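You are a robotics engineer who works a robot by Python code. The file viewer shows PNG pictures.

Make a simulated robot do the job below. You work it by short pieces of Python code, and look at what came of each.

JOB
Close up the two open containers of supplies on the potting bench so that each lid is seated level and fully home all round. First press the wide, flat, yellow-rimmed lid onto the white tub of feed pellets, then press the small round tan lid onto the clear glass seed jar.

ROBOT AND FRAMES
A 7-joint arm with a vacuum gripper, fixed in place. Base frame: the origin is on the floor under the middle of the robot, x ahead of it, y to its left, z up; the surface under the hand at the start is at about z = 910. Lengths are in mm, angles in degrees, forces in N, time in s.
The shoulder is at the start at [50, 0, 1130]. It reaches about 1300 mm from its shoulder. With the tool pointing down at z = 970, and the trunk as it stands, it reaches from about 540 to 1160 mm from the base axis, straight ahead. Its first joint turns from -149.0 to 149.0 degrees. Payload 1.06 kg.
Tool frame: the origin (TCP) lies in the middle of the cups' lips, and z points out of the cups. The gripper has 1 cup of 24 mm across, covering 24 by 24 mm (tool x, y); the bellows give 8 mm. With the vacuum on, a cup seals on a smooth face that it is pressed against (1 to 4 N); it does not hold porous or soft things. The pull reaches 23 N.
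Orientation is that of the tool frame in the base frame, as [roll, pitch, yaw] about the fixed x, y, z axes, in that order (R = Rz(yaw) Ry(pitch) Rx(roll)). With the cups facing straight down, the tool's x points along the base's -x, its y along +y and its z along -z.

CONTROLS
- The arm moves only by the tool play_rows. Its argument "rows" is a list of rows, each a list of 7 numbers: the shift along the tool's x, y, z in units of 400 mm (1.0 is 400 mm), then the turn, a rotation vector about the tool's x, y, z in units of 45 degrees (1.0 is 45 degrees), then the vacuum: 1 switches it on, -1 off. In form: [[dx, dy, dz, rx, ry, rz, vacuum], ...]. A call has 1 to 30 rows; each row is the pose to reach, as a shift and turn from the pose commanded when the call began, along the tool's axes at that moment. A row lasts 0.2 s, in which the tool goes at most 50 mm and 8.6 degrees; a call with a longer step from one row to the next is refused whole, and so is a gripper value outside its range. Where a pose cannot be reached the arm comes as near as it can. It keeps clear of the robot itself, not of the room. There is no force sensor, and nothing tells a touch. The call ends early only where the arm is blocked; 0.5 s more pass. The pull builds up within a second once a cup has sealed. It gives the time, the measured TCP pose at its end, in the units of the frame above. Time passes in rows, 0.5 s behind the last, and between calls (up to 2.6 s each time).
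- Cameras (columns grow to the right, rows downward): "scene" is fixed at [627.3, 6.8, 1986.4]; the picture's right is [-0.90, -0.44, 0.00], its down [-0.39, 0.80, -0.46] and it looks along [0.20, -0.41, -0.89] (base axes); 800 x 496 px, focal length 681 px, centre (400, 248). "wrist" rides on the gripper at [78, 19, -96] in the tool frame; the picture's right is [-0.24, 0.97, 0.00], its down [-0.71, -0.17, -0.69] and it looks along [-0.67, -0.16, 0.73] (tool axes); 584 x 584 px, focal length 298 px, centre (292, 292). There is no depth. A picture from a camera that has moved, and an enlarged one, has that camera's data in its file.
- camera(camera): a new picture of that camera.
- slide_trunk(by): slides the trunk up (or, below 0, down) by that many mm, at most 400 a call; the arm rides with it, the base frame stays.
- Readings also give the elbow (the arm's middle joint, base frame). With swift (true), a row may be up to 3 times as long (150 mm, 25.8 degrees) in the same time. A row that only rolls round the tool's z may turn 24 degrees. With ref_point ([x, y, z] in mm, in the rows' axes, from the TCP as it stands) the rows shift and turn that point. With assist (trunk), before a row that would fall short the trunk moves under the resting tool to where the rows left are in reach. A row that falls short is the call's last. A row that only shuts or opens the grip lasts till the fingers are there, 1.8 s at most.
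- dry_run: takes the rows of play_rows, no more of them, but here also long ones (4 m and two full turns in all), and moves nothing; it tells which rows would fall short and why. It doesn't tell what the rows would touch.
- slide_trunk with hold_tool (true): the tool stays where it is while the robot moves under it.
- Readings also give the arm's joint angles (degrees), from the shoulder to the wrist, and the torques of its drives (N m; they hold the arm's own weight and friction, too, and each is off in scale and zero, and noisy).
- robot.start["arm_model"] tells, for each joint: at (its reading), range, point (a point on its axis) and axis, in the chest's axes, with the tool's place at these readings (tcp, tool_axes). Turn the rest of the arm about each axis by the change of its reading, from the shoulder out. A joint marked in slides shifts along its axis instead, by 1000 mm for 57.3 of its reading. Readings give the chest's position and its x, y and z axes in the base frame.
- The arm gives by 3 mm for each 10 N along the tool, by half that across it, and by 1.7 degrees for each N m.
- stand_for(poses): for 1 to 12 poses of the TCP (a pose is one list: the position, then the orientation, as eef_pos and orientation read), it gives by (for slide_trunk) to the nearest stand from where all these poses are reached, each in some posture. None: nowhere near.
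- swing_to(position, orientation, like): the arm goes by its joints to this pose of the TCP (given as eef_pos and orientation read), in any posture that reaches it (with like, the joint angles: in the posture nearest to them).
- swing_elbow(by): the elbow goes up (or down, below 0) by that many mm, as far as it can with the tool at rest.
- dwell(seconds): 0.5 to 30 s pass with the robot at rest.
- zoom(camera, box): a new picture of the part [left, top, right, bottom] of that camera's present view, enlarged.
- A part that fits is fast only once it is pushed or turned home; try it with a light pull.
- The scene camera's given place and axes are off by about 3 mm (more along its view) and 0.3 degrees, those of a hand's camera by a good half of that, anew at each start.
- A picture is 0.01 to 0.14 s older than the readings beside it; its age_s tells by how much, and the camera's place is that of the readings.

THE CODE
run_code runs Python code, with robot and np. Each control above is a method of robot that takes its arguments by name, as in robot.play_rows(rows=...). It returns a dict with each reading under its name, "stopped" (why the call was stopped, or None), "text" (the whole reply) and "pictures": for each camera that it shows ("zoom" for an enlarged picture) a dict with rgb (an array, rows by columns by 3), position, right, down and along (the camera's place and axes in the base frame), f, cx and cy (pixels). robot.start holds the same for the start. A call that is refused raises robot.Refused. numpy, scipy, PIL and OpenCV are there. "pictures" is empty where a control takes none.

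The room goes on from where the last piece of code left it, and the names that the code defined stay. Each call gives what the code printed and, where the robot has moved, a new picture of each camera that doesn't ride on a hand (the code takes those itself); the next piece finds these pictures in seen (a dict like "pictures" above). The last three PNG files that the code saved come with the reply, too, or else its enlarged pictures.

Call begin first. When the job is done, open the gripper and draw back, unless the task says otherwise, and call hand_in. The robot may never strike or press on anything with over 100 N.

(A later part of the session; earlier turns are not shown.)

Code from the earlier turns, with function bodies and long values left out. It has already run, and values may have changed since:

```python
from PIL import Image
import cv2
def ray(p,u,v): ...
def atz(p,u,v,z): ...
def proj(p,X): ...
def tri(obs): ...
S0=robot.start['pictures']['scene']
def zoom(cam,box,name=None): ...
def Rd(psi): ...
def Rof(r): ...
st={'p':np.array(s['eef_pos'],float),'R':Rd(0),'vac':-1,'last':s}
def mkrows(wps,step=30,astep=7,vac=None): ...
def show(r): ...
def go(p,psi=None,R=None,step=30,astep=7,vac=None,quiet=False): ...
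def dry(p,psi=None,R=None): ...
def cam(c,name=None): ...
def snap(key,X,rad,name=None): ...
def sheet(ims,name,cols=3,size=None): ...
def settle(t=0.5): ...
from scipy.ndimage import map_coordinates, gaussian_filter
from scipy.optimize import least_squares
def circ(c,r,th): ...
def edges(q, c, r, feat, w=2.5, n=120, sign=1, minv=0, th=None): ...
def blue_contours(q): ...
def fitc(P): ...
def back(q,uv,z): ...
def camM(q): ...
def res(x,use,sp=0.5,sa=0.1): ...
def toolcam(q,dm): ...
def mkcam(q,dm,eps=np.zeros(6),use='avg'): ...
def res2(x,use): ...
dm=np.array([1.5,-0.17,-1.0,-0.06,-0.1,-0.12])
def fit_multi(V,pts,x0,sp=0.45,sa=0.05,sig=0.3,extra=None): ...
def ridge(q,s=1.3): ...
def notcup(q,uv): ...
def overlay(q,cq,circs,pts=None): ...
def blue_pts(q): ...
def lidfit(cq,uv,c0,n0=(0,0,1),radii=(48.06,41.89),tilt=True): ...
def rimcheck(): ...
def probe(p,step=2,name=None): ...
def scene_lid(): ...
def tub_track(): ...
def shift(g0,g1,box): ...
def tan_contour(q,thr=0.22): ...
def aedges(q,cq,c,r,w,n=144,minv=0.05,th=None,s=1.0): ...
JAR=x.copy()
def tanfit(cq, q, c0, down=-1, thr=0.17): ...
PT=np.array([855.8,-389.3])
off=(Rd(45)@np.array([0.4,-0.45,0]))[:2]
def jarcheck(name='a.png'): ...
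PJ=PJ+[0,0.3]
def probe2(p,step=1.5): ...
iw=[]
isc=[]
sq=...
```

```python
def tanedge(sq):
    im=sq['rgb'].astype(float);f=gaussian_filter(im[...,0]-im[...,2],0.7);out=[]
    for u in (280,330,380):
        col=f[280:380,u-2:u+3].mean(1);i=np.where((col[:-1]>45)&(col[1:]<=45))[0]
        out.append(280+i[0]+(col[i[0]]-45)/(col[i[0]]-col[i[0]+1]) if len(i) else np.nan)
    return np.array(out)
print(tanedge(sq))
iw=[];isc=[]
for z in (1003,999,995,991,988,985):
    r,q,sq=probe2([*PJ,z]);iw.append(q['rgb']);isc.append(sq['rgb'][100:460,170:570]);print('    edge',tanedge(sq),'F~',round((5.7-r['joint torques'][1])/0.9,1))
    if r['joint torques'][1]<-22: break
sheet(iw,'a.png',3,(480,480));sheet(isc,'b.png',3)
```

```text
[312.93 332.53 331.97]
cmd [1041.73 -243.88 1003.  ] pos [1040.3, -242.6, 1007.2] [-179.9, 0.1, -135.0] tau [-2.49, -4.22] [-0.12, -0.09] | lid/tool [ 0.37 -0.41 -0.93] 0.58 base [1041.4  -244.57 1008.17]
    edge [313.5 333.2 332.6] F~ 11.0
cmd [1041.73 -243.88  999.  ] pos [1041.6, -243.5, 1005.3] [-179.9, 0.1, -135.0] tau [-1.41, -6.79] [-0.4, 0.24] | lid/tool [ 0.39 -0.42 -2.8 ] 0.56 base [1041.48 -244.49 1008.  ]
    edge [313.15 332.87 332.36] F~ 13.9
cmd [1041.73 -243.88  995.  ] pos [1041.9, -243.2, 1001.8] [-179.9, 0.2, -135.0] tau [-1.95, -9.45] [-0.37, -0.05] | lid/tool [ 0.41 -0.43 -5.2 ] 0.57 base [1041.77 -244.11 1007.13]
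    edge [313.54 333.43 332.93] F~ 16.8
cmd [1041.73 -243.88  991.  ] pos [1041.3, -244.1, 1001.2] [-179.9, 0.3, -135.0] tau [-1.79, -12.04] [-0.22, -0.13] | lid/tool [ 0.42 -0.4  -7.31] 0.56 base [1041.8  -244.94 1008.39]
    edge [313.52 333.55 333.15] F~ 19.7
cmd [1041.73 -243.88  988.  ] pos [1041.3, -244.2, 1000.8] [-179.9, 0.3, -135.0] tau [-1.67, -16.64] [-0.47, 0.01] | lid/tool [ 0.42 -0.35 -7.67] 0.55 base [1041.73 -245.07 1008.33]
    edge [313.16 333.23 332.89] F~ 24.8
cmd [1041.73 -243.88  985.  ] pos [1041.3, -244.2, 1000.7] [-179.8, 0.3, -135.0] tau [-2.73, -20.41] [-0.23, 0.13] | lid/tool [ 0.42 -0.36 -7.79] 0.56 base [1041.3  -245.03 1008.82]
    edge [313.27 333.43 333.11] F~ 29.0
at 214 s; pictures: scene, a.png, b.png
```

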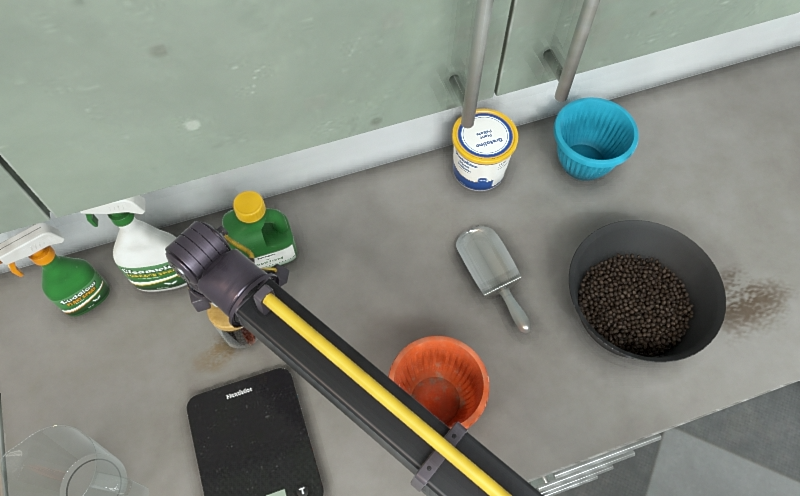

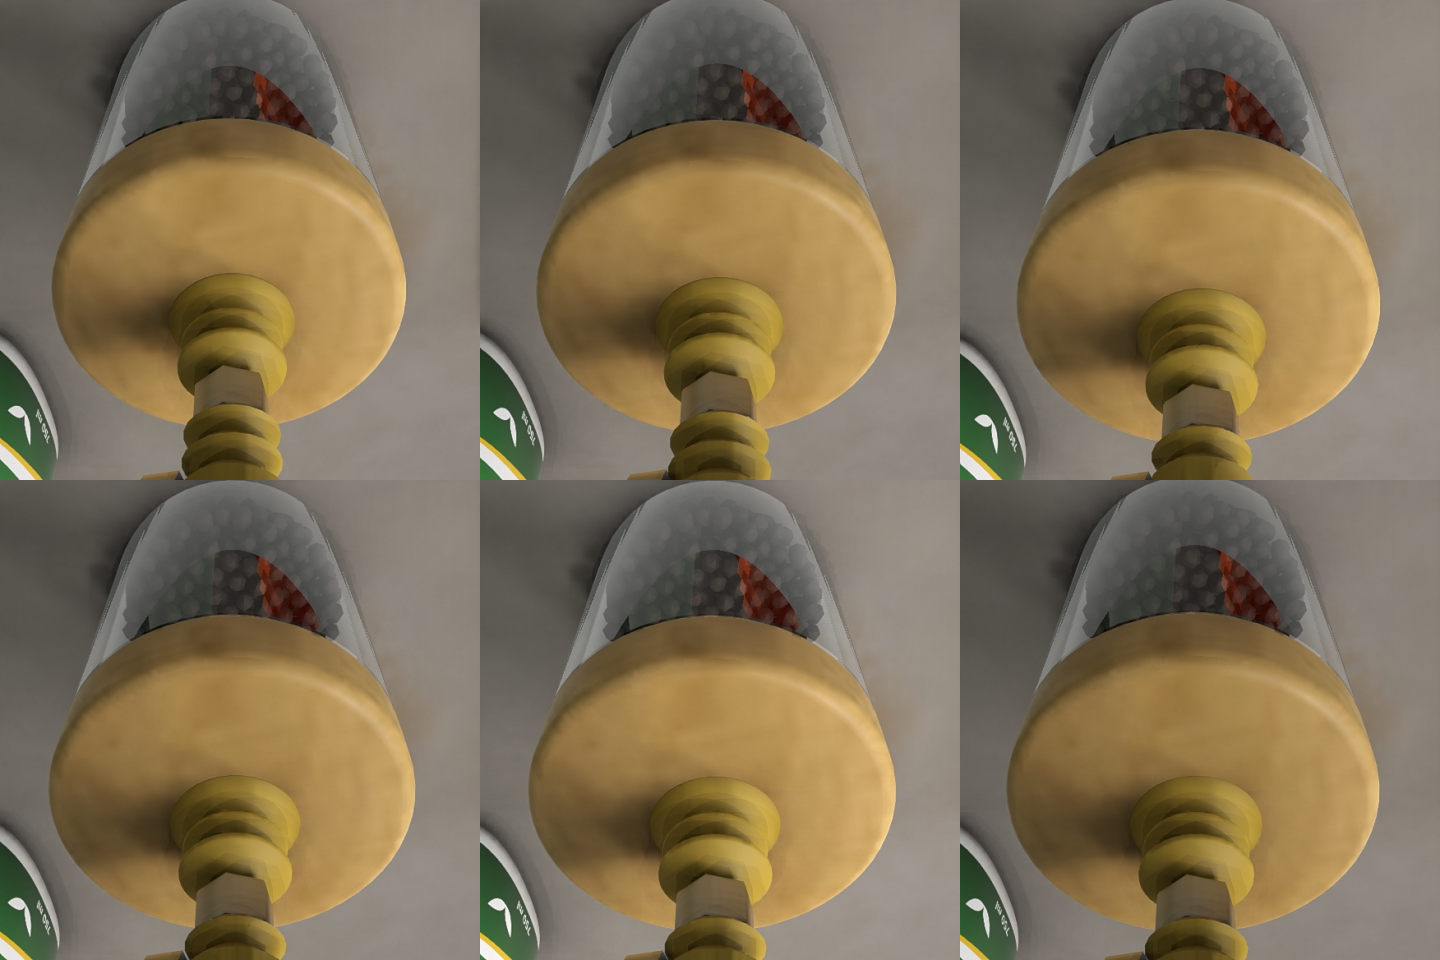

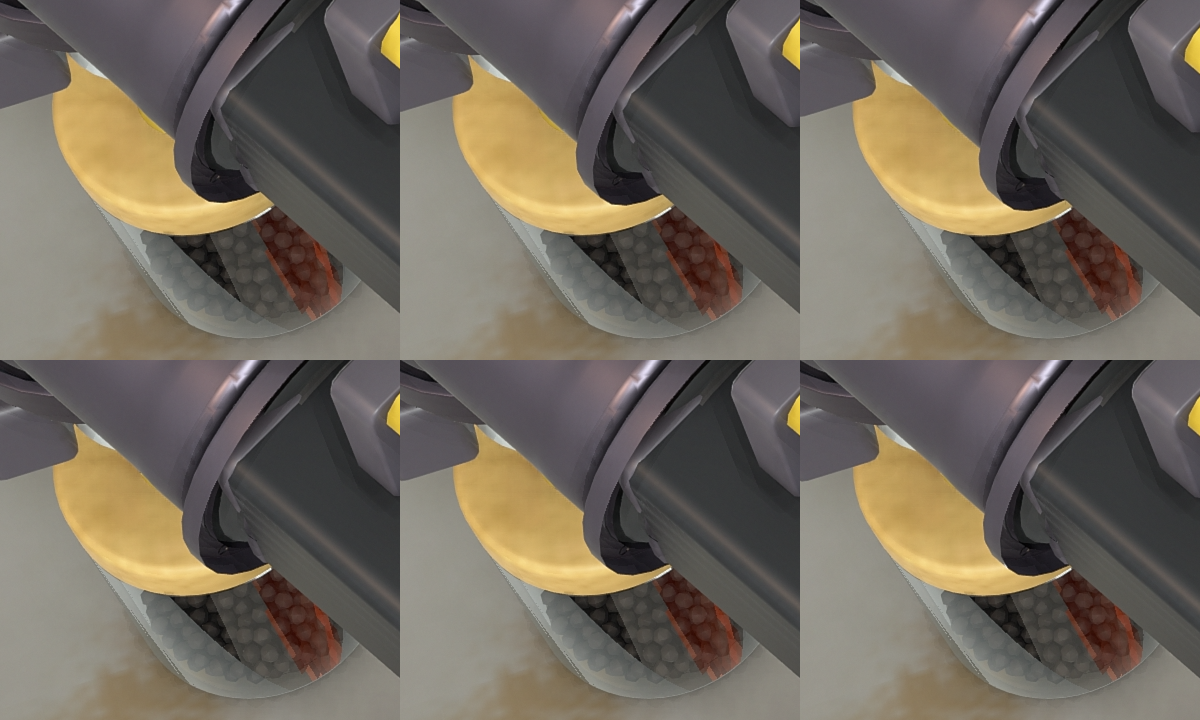

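```python
g0=sq['rgb'].astype(np.float32).mean(2)
go([*PJ,999],step=3,quiet=True)
iw=[];isc=[]
for z in (1002,1005,1008):
    r,q,sq=probe2([*PJ,z],step=1);iw.append(q['rgb']);isc.append(sq['rgb'][100:460,170:570])
    g=sq['rgb'].astype(np.float32).mean(2)
    print('    lid edge',tanedge(sq),'jar shift',shift(g0,g,(360,375,490,445)))
sheet(iw+[cv2.resize(i,(584,584)) for i in isc],'a.png',3,(480,480))
```

```text
cmd [1041.73 -243.88 1002.  ] pos [1041.3, -243.3, 1002.7] [180.0, 0.1, -135.0] tau [-1.81, 5.18] [-0.33, 0.28] | lid/tool [ 0.44 -0.38 -6.13] 0.55 base [1041.52 -244.62 1008.57]
    lid edge [312.62 331.91 331.08] jar shift [-1.22 -1.05]
cmd [1041.73 -243.88 1005.  ] pos [1041.9, -243.4, 1004.6] [180.0, 0.1, -135.0] tau [-2.45, 8.97] [-0.16, 0.34] | lid/tool [ 0.42 -0.41 -4.86] 0.54 base [1041.99 -244.77 1008.21]
    lid edge [312.61 331.54 330.38] jar shift [-2.08 -1.32]
cmd [1041.73 -243.88 1008.  ] pos [1041.1, -244.5, 1006.0] [180.0, 0.1, -135.0] tau [-2.39, 7.35] [-0.23, 0.35] | lid/tool [ 0.42 -0.41 -3.44] 0.54 base [1042.35 -245.51 1009.11]
    lid edge [308.58 328.02 327.34] jar shift [-1.11 -4.25]
at 219 s; pictures: scene, a.png
```

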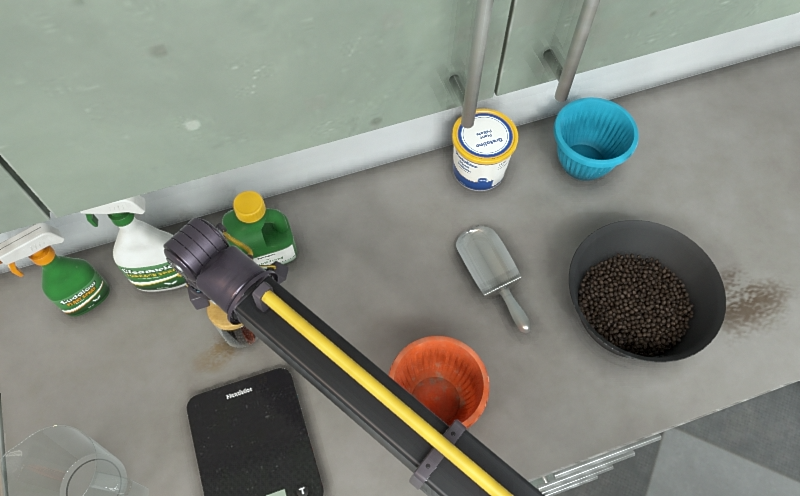

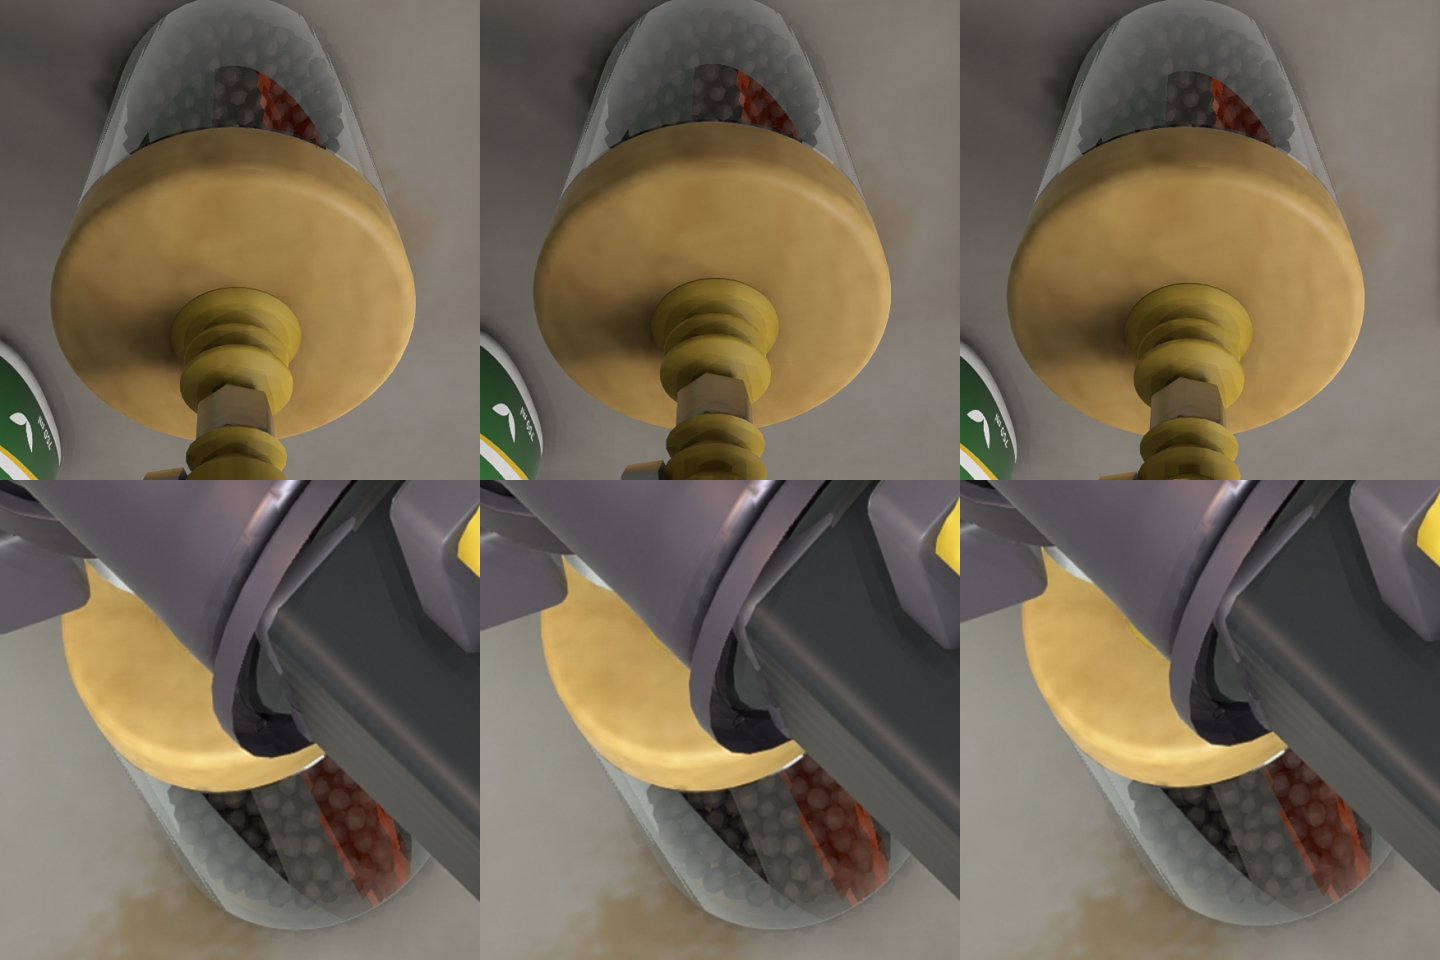

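```python
r,q,sq=probe2([*PJ,1002],step=1)
r,q,sq=probe2([*PJ,988],step=1.5);print(tanedge(sq))
settle(1.0)
go([*PJ,995],step=3,quiet=True)
go([*PJ,995],vac=-1,quiet=True);show(settle(1.5))
go([*PJ,1020],step=3)
go([*PJ,1090],step=10);settle()
q=snap('jd',[*JAR[:2],1000],48);print(tanfit(mkcam(q,dm),q,[*JAR[:2],1008],thr=0.2));ims=[q['rgb']]
go([940,-245,1090],45,quiet=True)
go([940,-245,990],45,step=20,quiet=True);show(settle())
q=snap('jd',[*JAR[:2],970],70);ims.append(q['rgb']);print(tanfit(mkcam(q,dm),q,[*JAR[:2],1008],thr=0.2))
sheet(ims,'a.png',2)
Image.fromarray(q['full']['rgb']).save('b.png')
```

```text
cmd [1041.73 -243.88 1002.  ] pos [1041.9, -245.1, 1005.6] [-179.9, 0.1, -135.0] tau [-2.87, -0.35] [-0.21, 0.21] | lid/tool [ 0.38 -0.41 -3.27] 0.56 base [1041.83 -245.42 1007.9 ]
cmd [1041.73 -243.88  988.  ] pos [1042.0, -243.7, 1000.5] [-179.7, 0.2, -135.0] tau [-2.36, -14.98] [-0.24, -0.14] | lid/tool [ 0.42 -0.4  -7.62] 0.54 base [1042.09 -245.73 1007.53]
[311.27 331.19 330.74]
t 227.6 pos [1042.0, -243.7, 1001.1] ori [-179.7, 0.1, -135.0] err [0.27 0.18 6.1 ] stopped None
   q [13.8, 93.5, 15.5, 15.6, 0.0, -93.2, -58.8] tau [-2.53, 16.32, 3.56, -3.77, -0.24, 0.16, 0.06] chest 1130.2
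t 229.8 pos [1041.8, -245.3, 1020.6] ori [-179.9, 0.2, -135.0] err [ 0.07 -1.42  0.6 ] stopped None
   q [13.9, 94.6, 15.5, 15.6, 0.0, -94.4, -58.8] tau [-2.43, 26.74, 6.18, -1.19, -0.28, 0.4, 0.08] chest 1130.4
t 231.6 pos [1041.0, -243.3, 1090.4] ori [-179.9, 0.2, -135.0] err [-0.73  0.58  0.4 ] stopped None
   q [13.9, 98.6, 15.8, 15.9, 0.0, -98.4, -58.8] tau [-1.67, 27.43, 8.76, 0.52, -0.23, 0.24, 0.14] chest 1130.4
(array([1041.95, -243.87, 1007.08]), 0.99)
t 235.3 pos [940.3, -243.9, 989.4] ori [-179.9, 0.2, -135.0] err [ 0.3  1.1 -0.6] stopped None
   q [15.4, 93.3, 12.7, 12.8, 0.0, -93.1, -60.4] tau [-2.49, 24.55, 5.32, -1.87, -0.21, 0.39, 0.19] chest 1130.4
(array([1018.77, -246.45, 1018.  ]), 0.16)
at 235 s; pictures: scene, a.png, b.png
```

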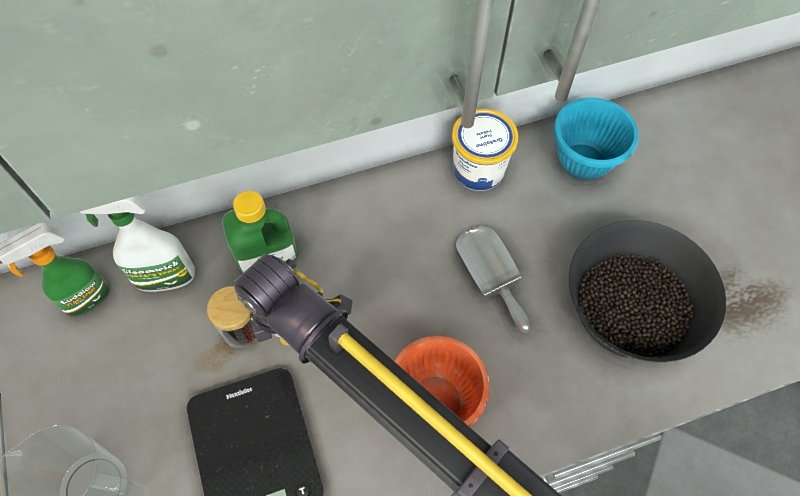

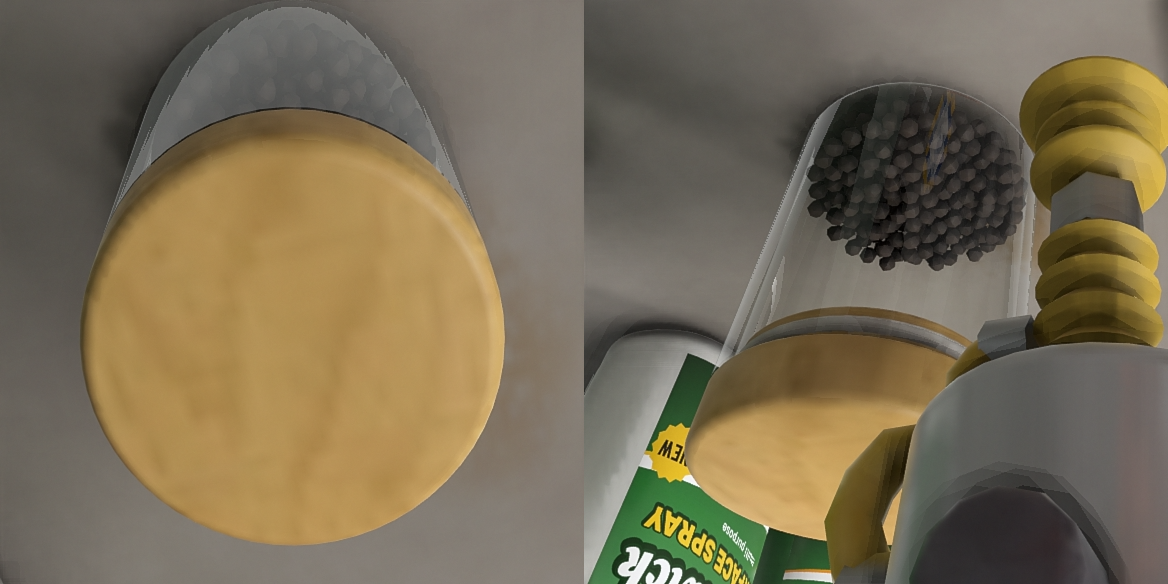

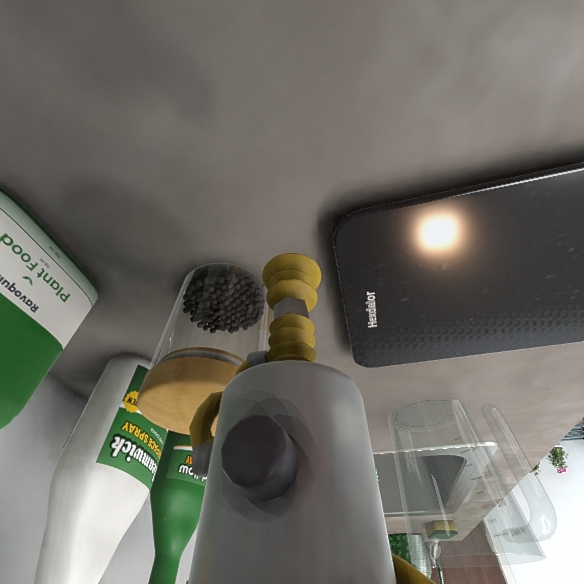

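```python
go([940,-245,1130],45,quiet=True)
go([560,-330,1180],0);settle(2)
S1=cam('scene')
d=np.abs(gaussian_filter(S1['rgb'].astype(float),(1,1,0))-gaussian_filter(S0['rgb'].astype(float),(1,1,0))).max(2)
Image.fromarray(np.clip(d*4,0,255).astype(np.uint8)).save('c.png')
zoom('scene',[420,100,553,195],'a.png');zoom('scene',[170,275,303,358],'b.png')
```

```text
t 240.0 pos [576.1, -327.5, 1177.3] ori [179.8, 0.1, -178.2] err [16.1  2.5 -2.7] stopped None
   q [31.9, 111.2, 5.2, 5.3, 0.2, -111.1, -33.7] tau [-1.45, 16.79, 16.29, 6.23, -0.33, 0.15, 0.0] chest 1130.4
at 242 s; pictures: scene, c.png, a.png, b.png
```

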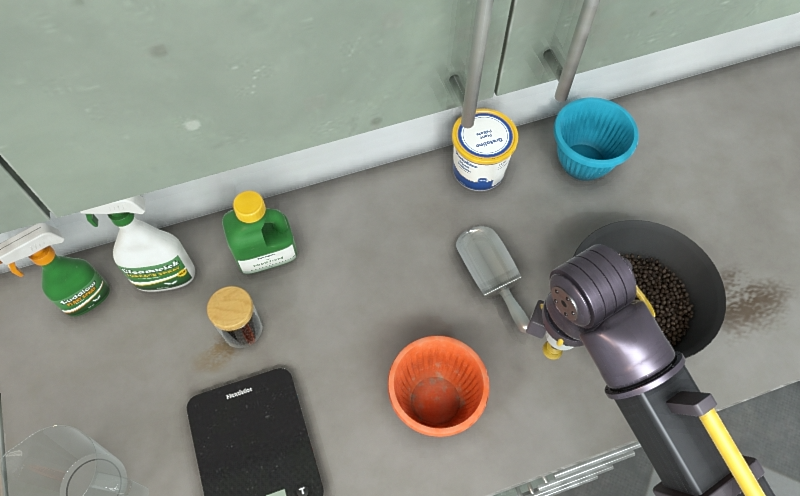

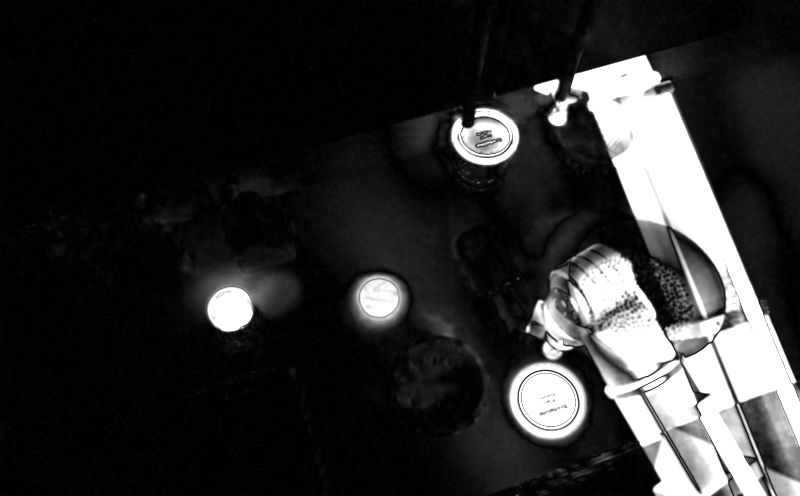

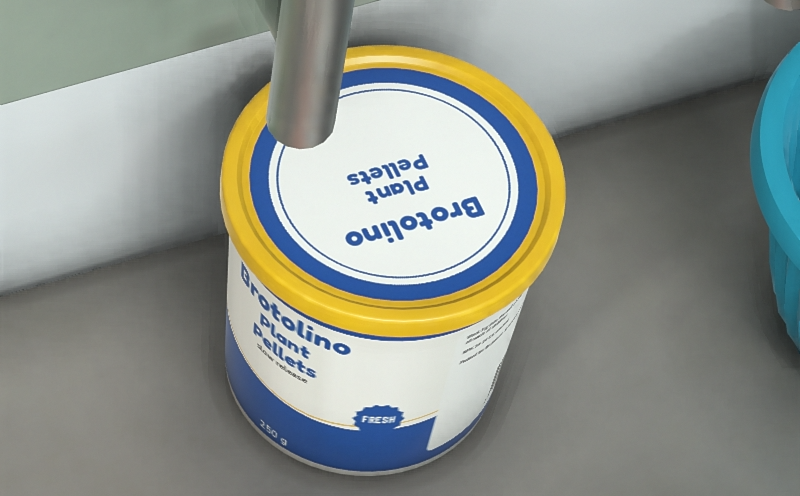

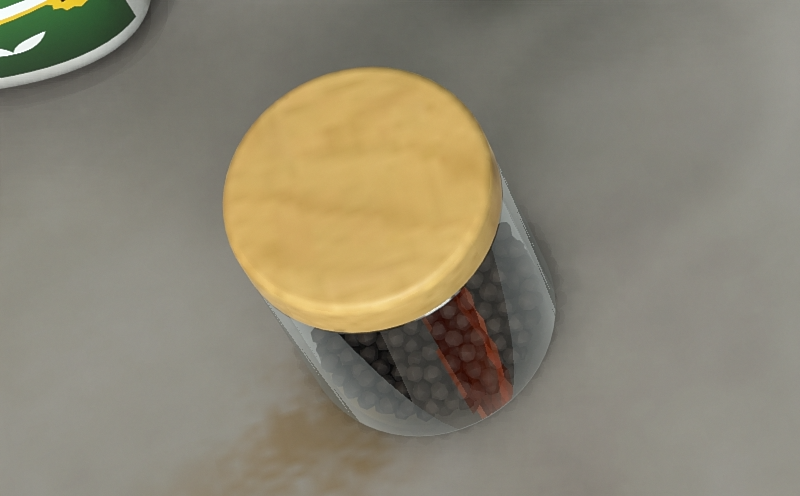

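```python
show(st['last']);r=settle(1.0);print(r['text']);cam('wrist','a.png')
```

```text
t 242.0 pos [575.8, -327.4, 1177.3] ori [179.8, 0.1, -178.1] err [15.8  2.6 -2.7] stopped None
   q [31.9, 111.2, 5.2, 5.3, 0.1, -111.1, -33.7] tau [-2.39, 15.9, 17.19, 6.41, -0.23, 0.27, 0.01] chest 1130.4
t: 243.0
eef_pos: [575.7, -327.5, 1177.3]
orientation: [179.8, 0.1, -178.1]
joint angles: [31.9, 111.2, 5.2, 5.3, 0.1, -111.1, -33.7]
joint torques: [-2.35, 16.25, 17.18, 6.69, -0.17, 0.44, 0.05]
elbow: [495.0, -275.6, 1331.9]
trunk travel left (down, up): [-625.0, 85.0]
chest position: [-0.1, -0.2, 1130.4]
chest axes: [[1.0, 0.0, 0.0], [0.0, 1.0, 0.0], [0.0, 0.0, 1.0]]
at 243 s; pictures: scene, a.png
```

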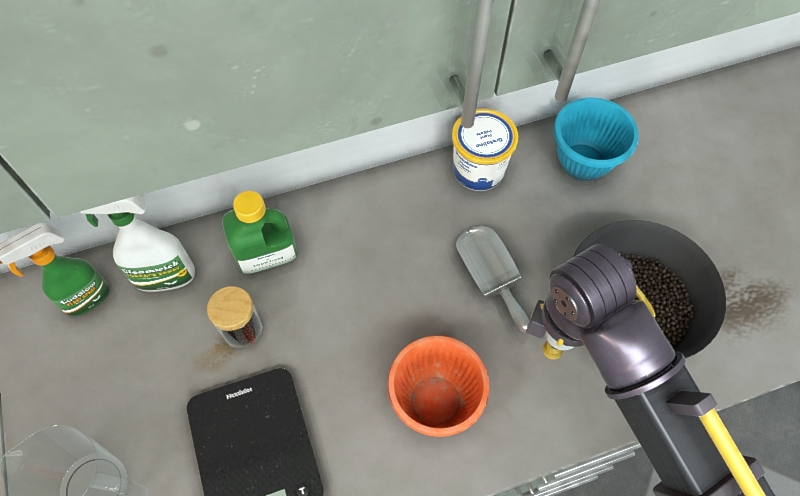

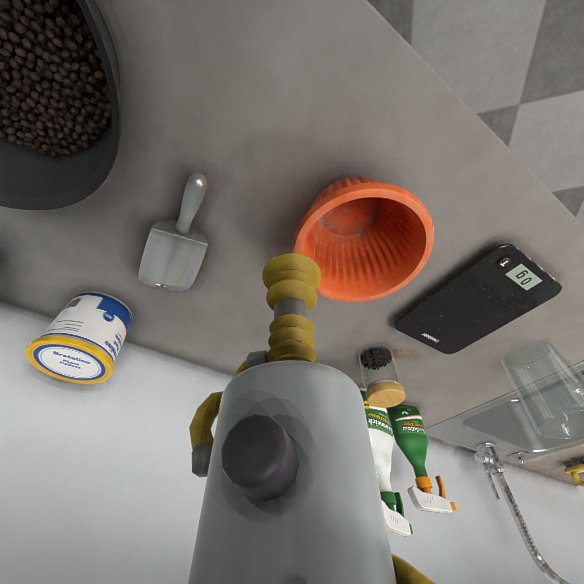

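Request:
hand_in()

```text
Handed in.
```

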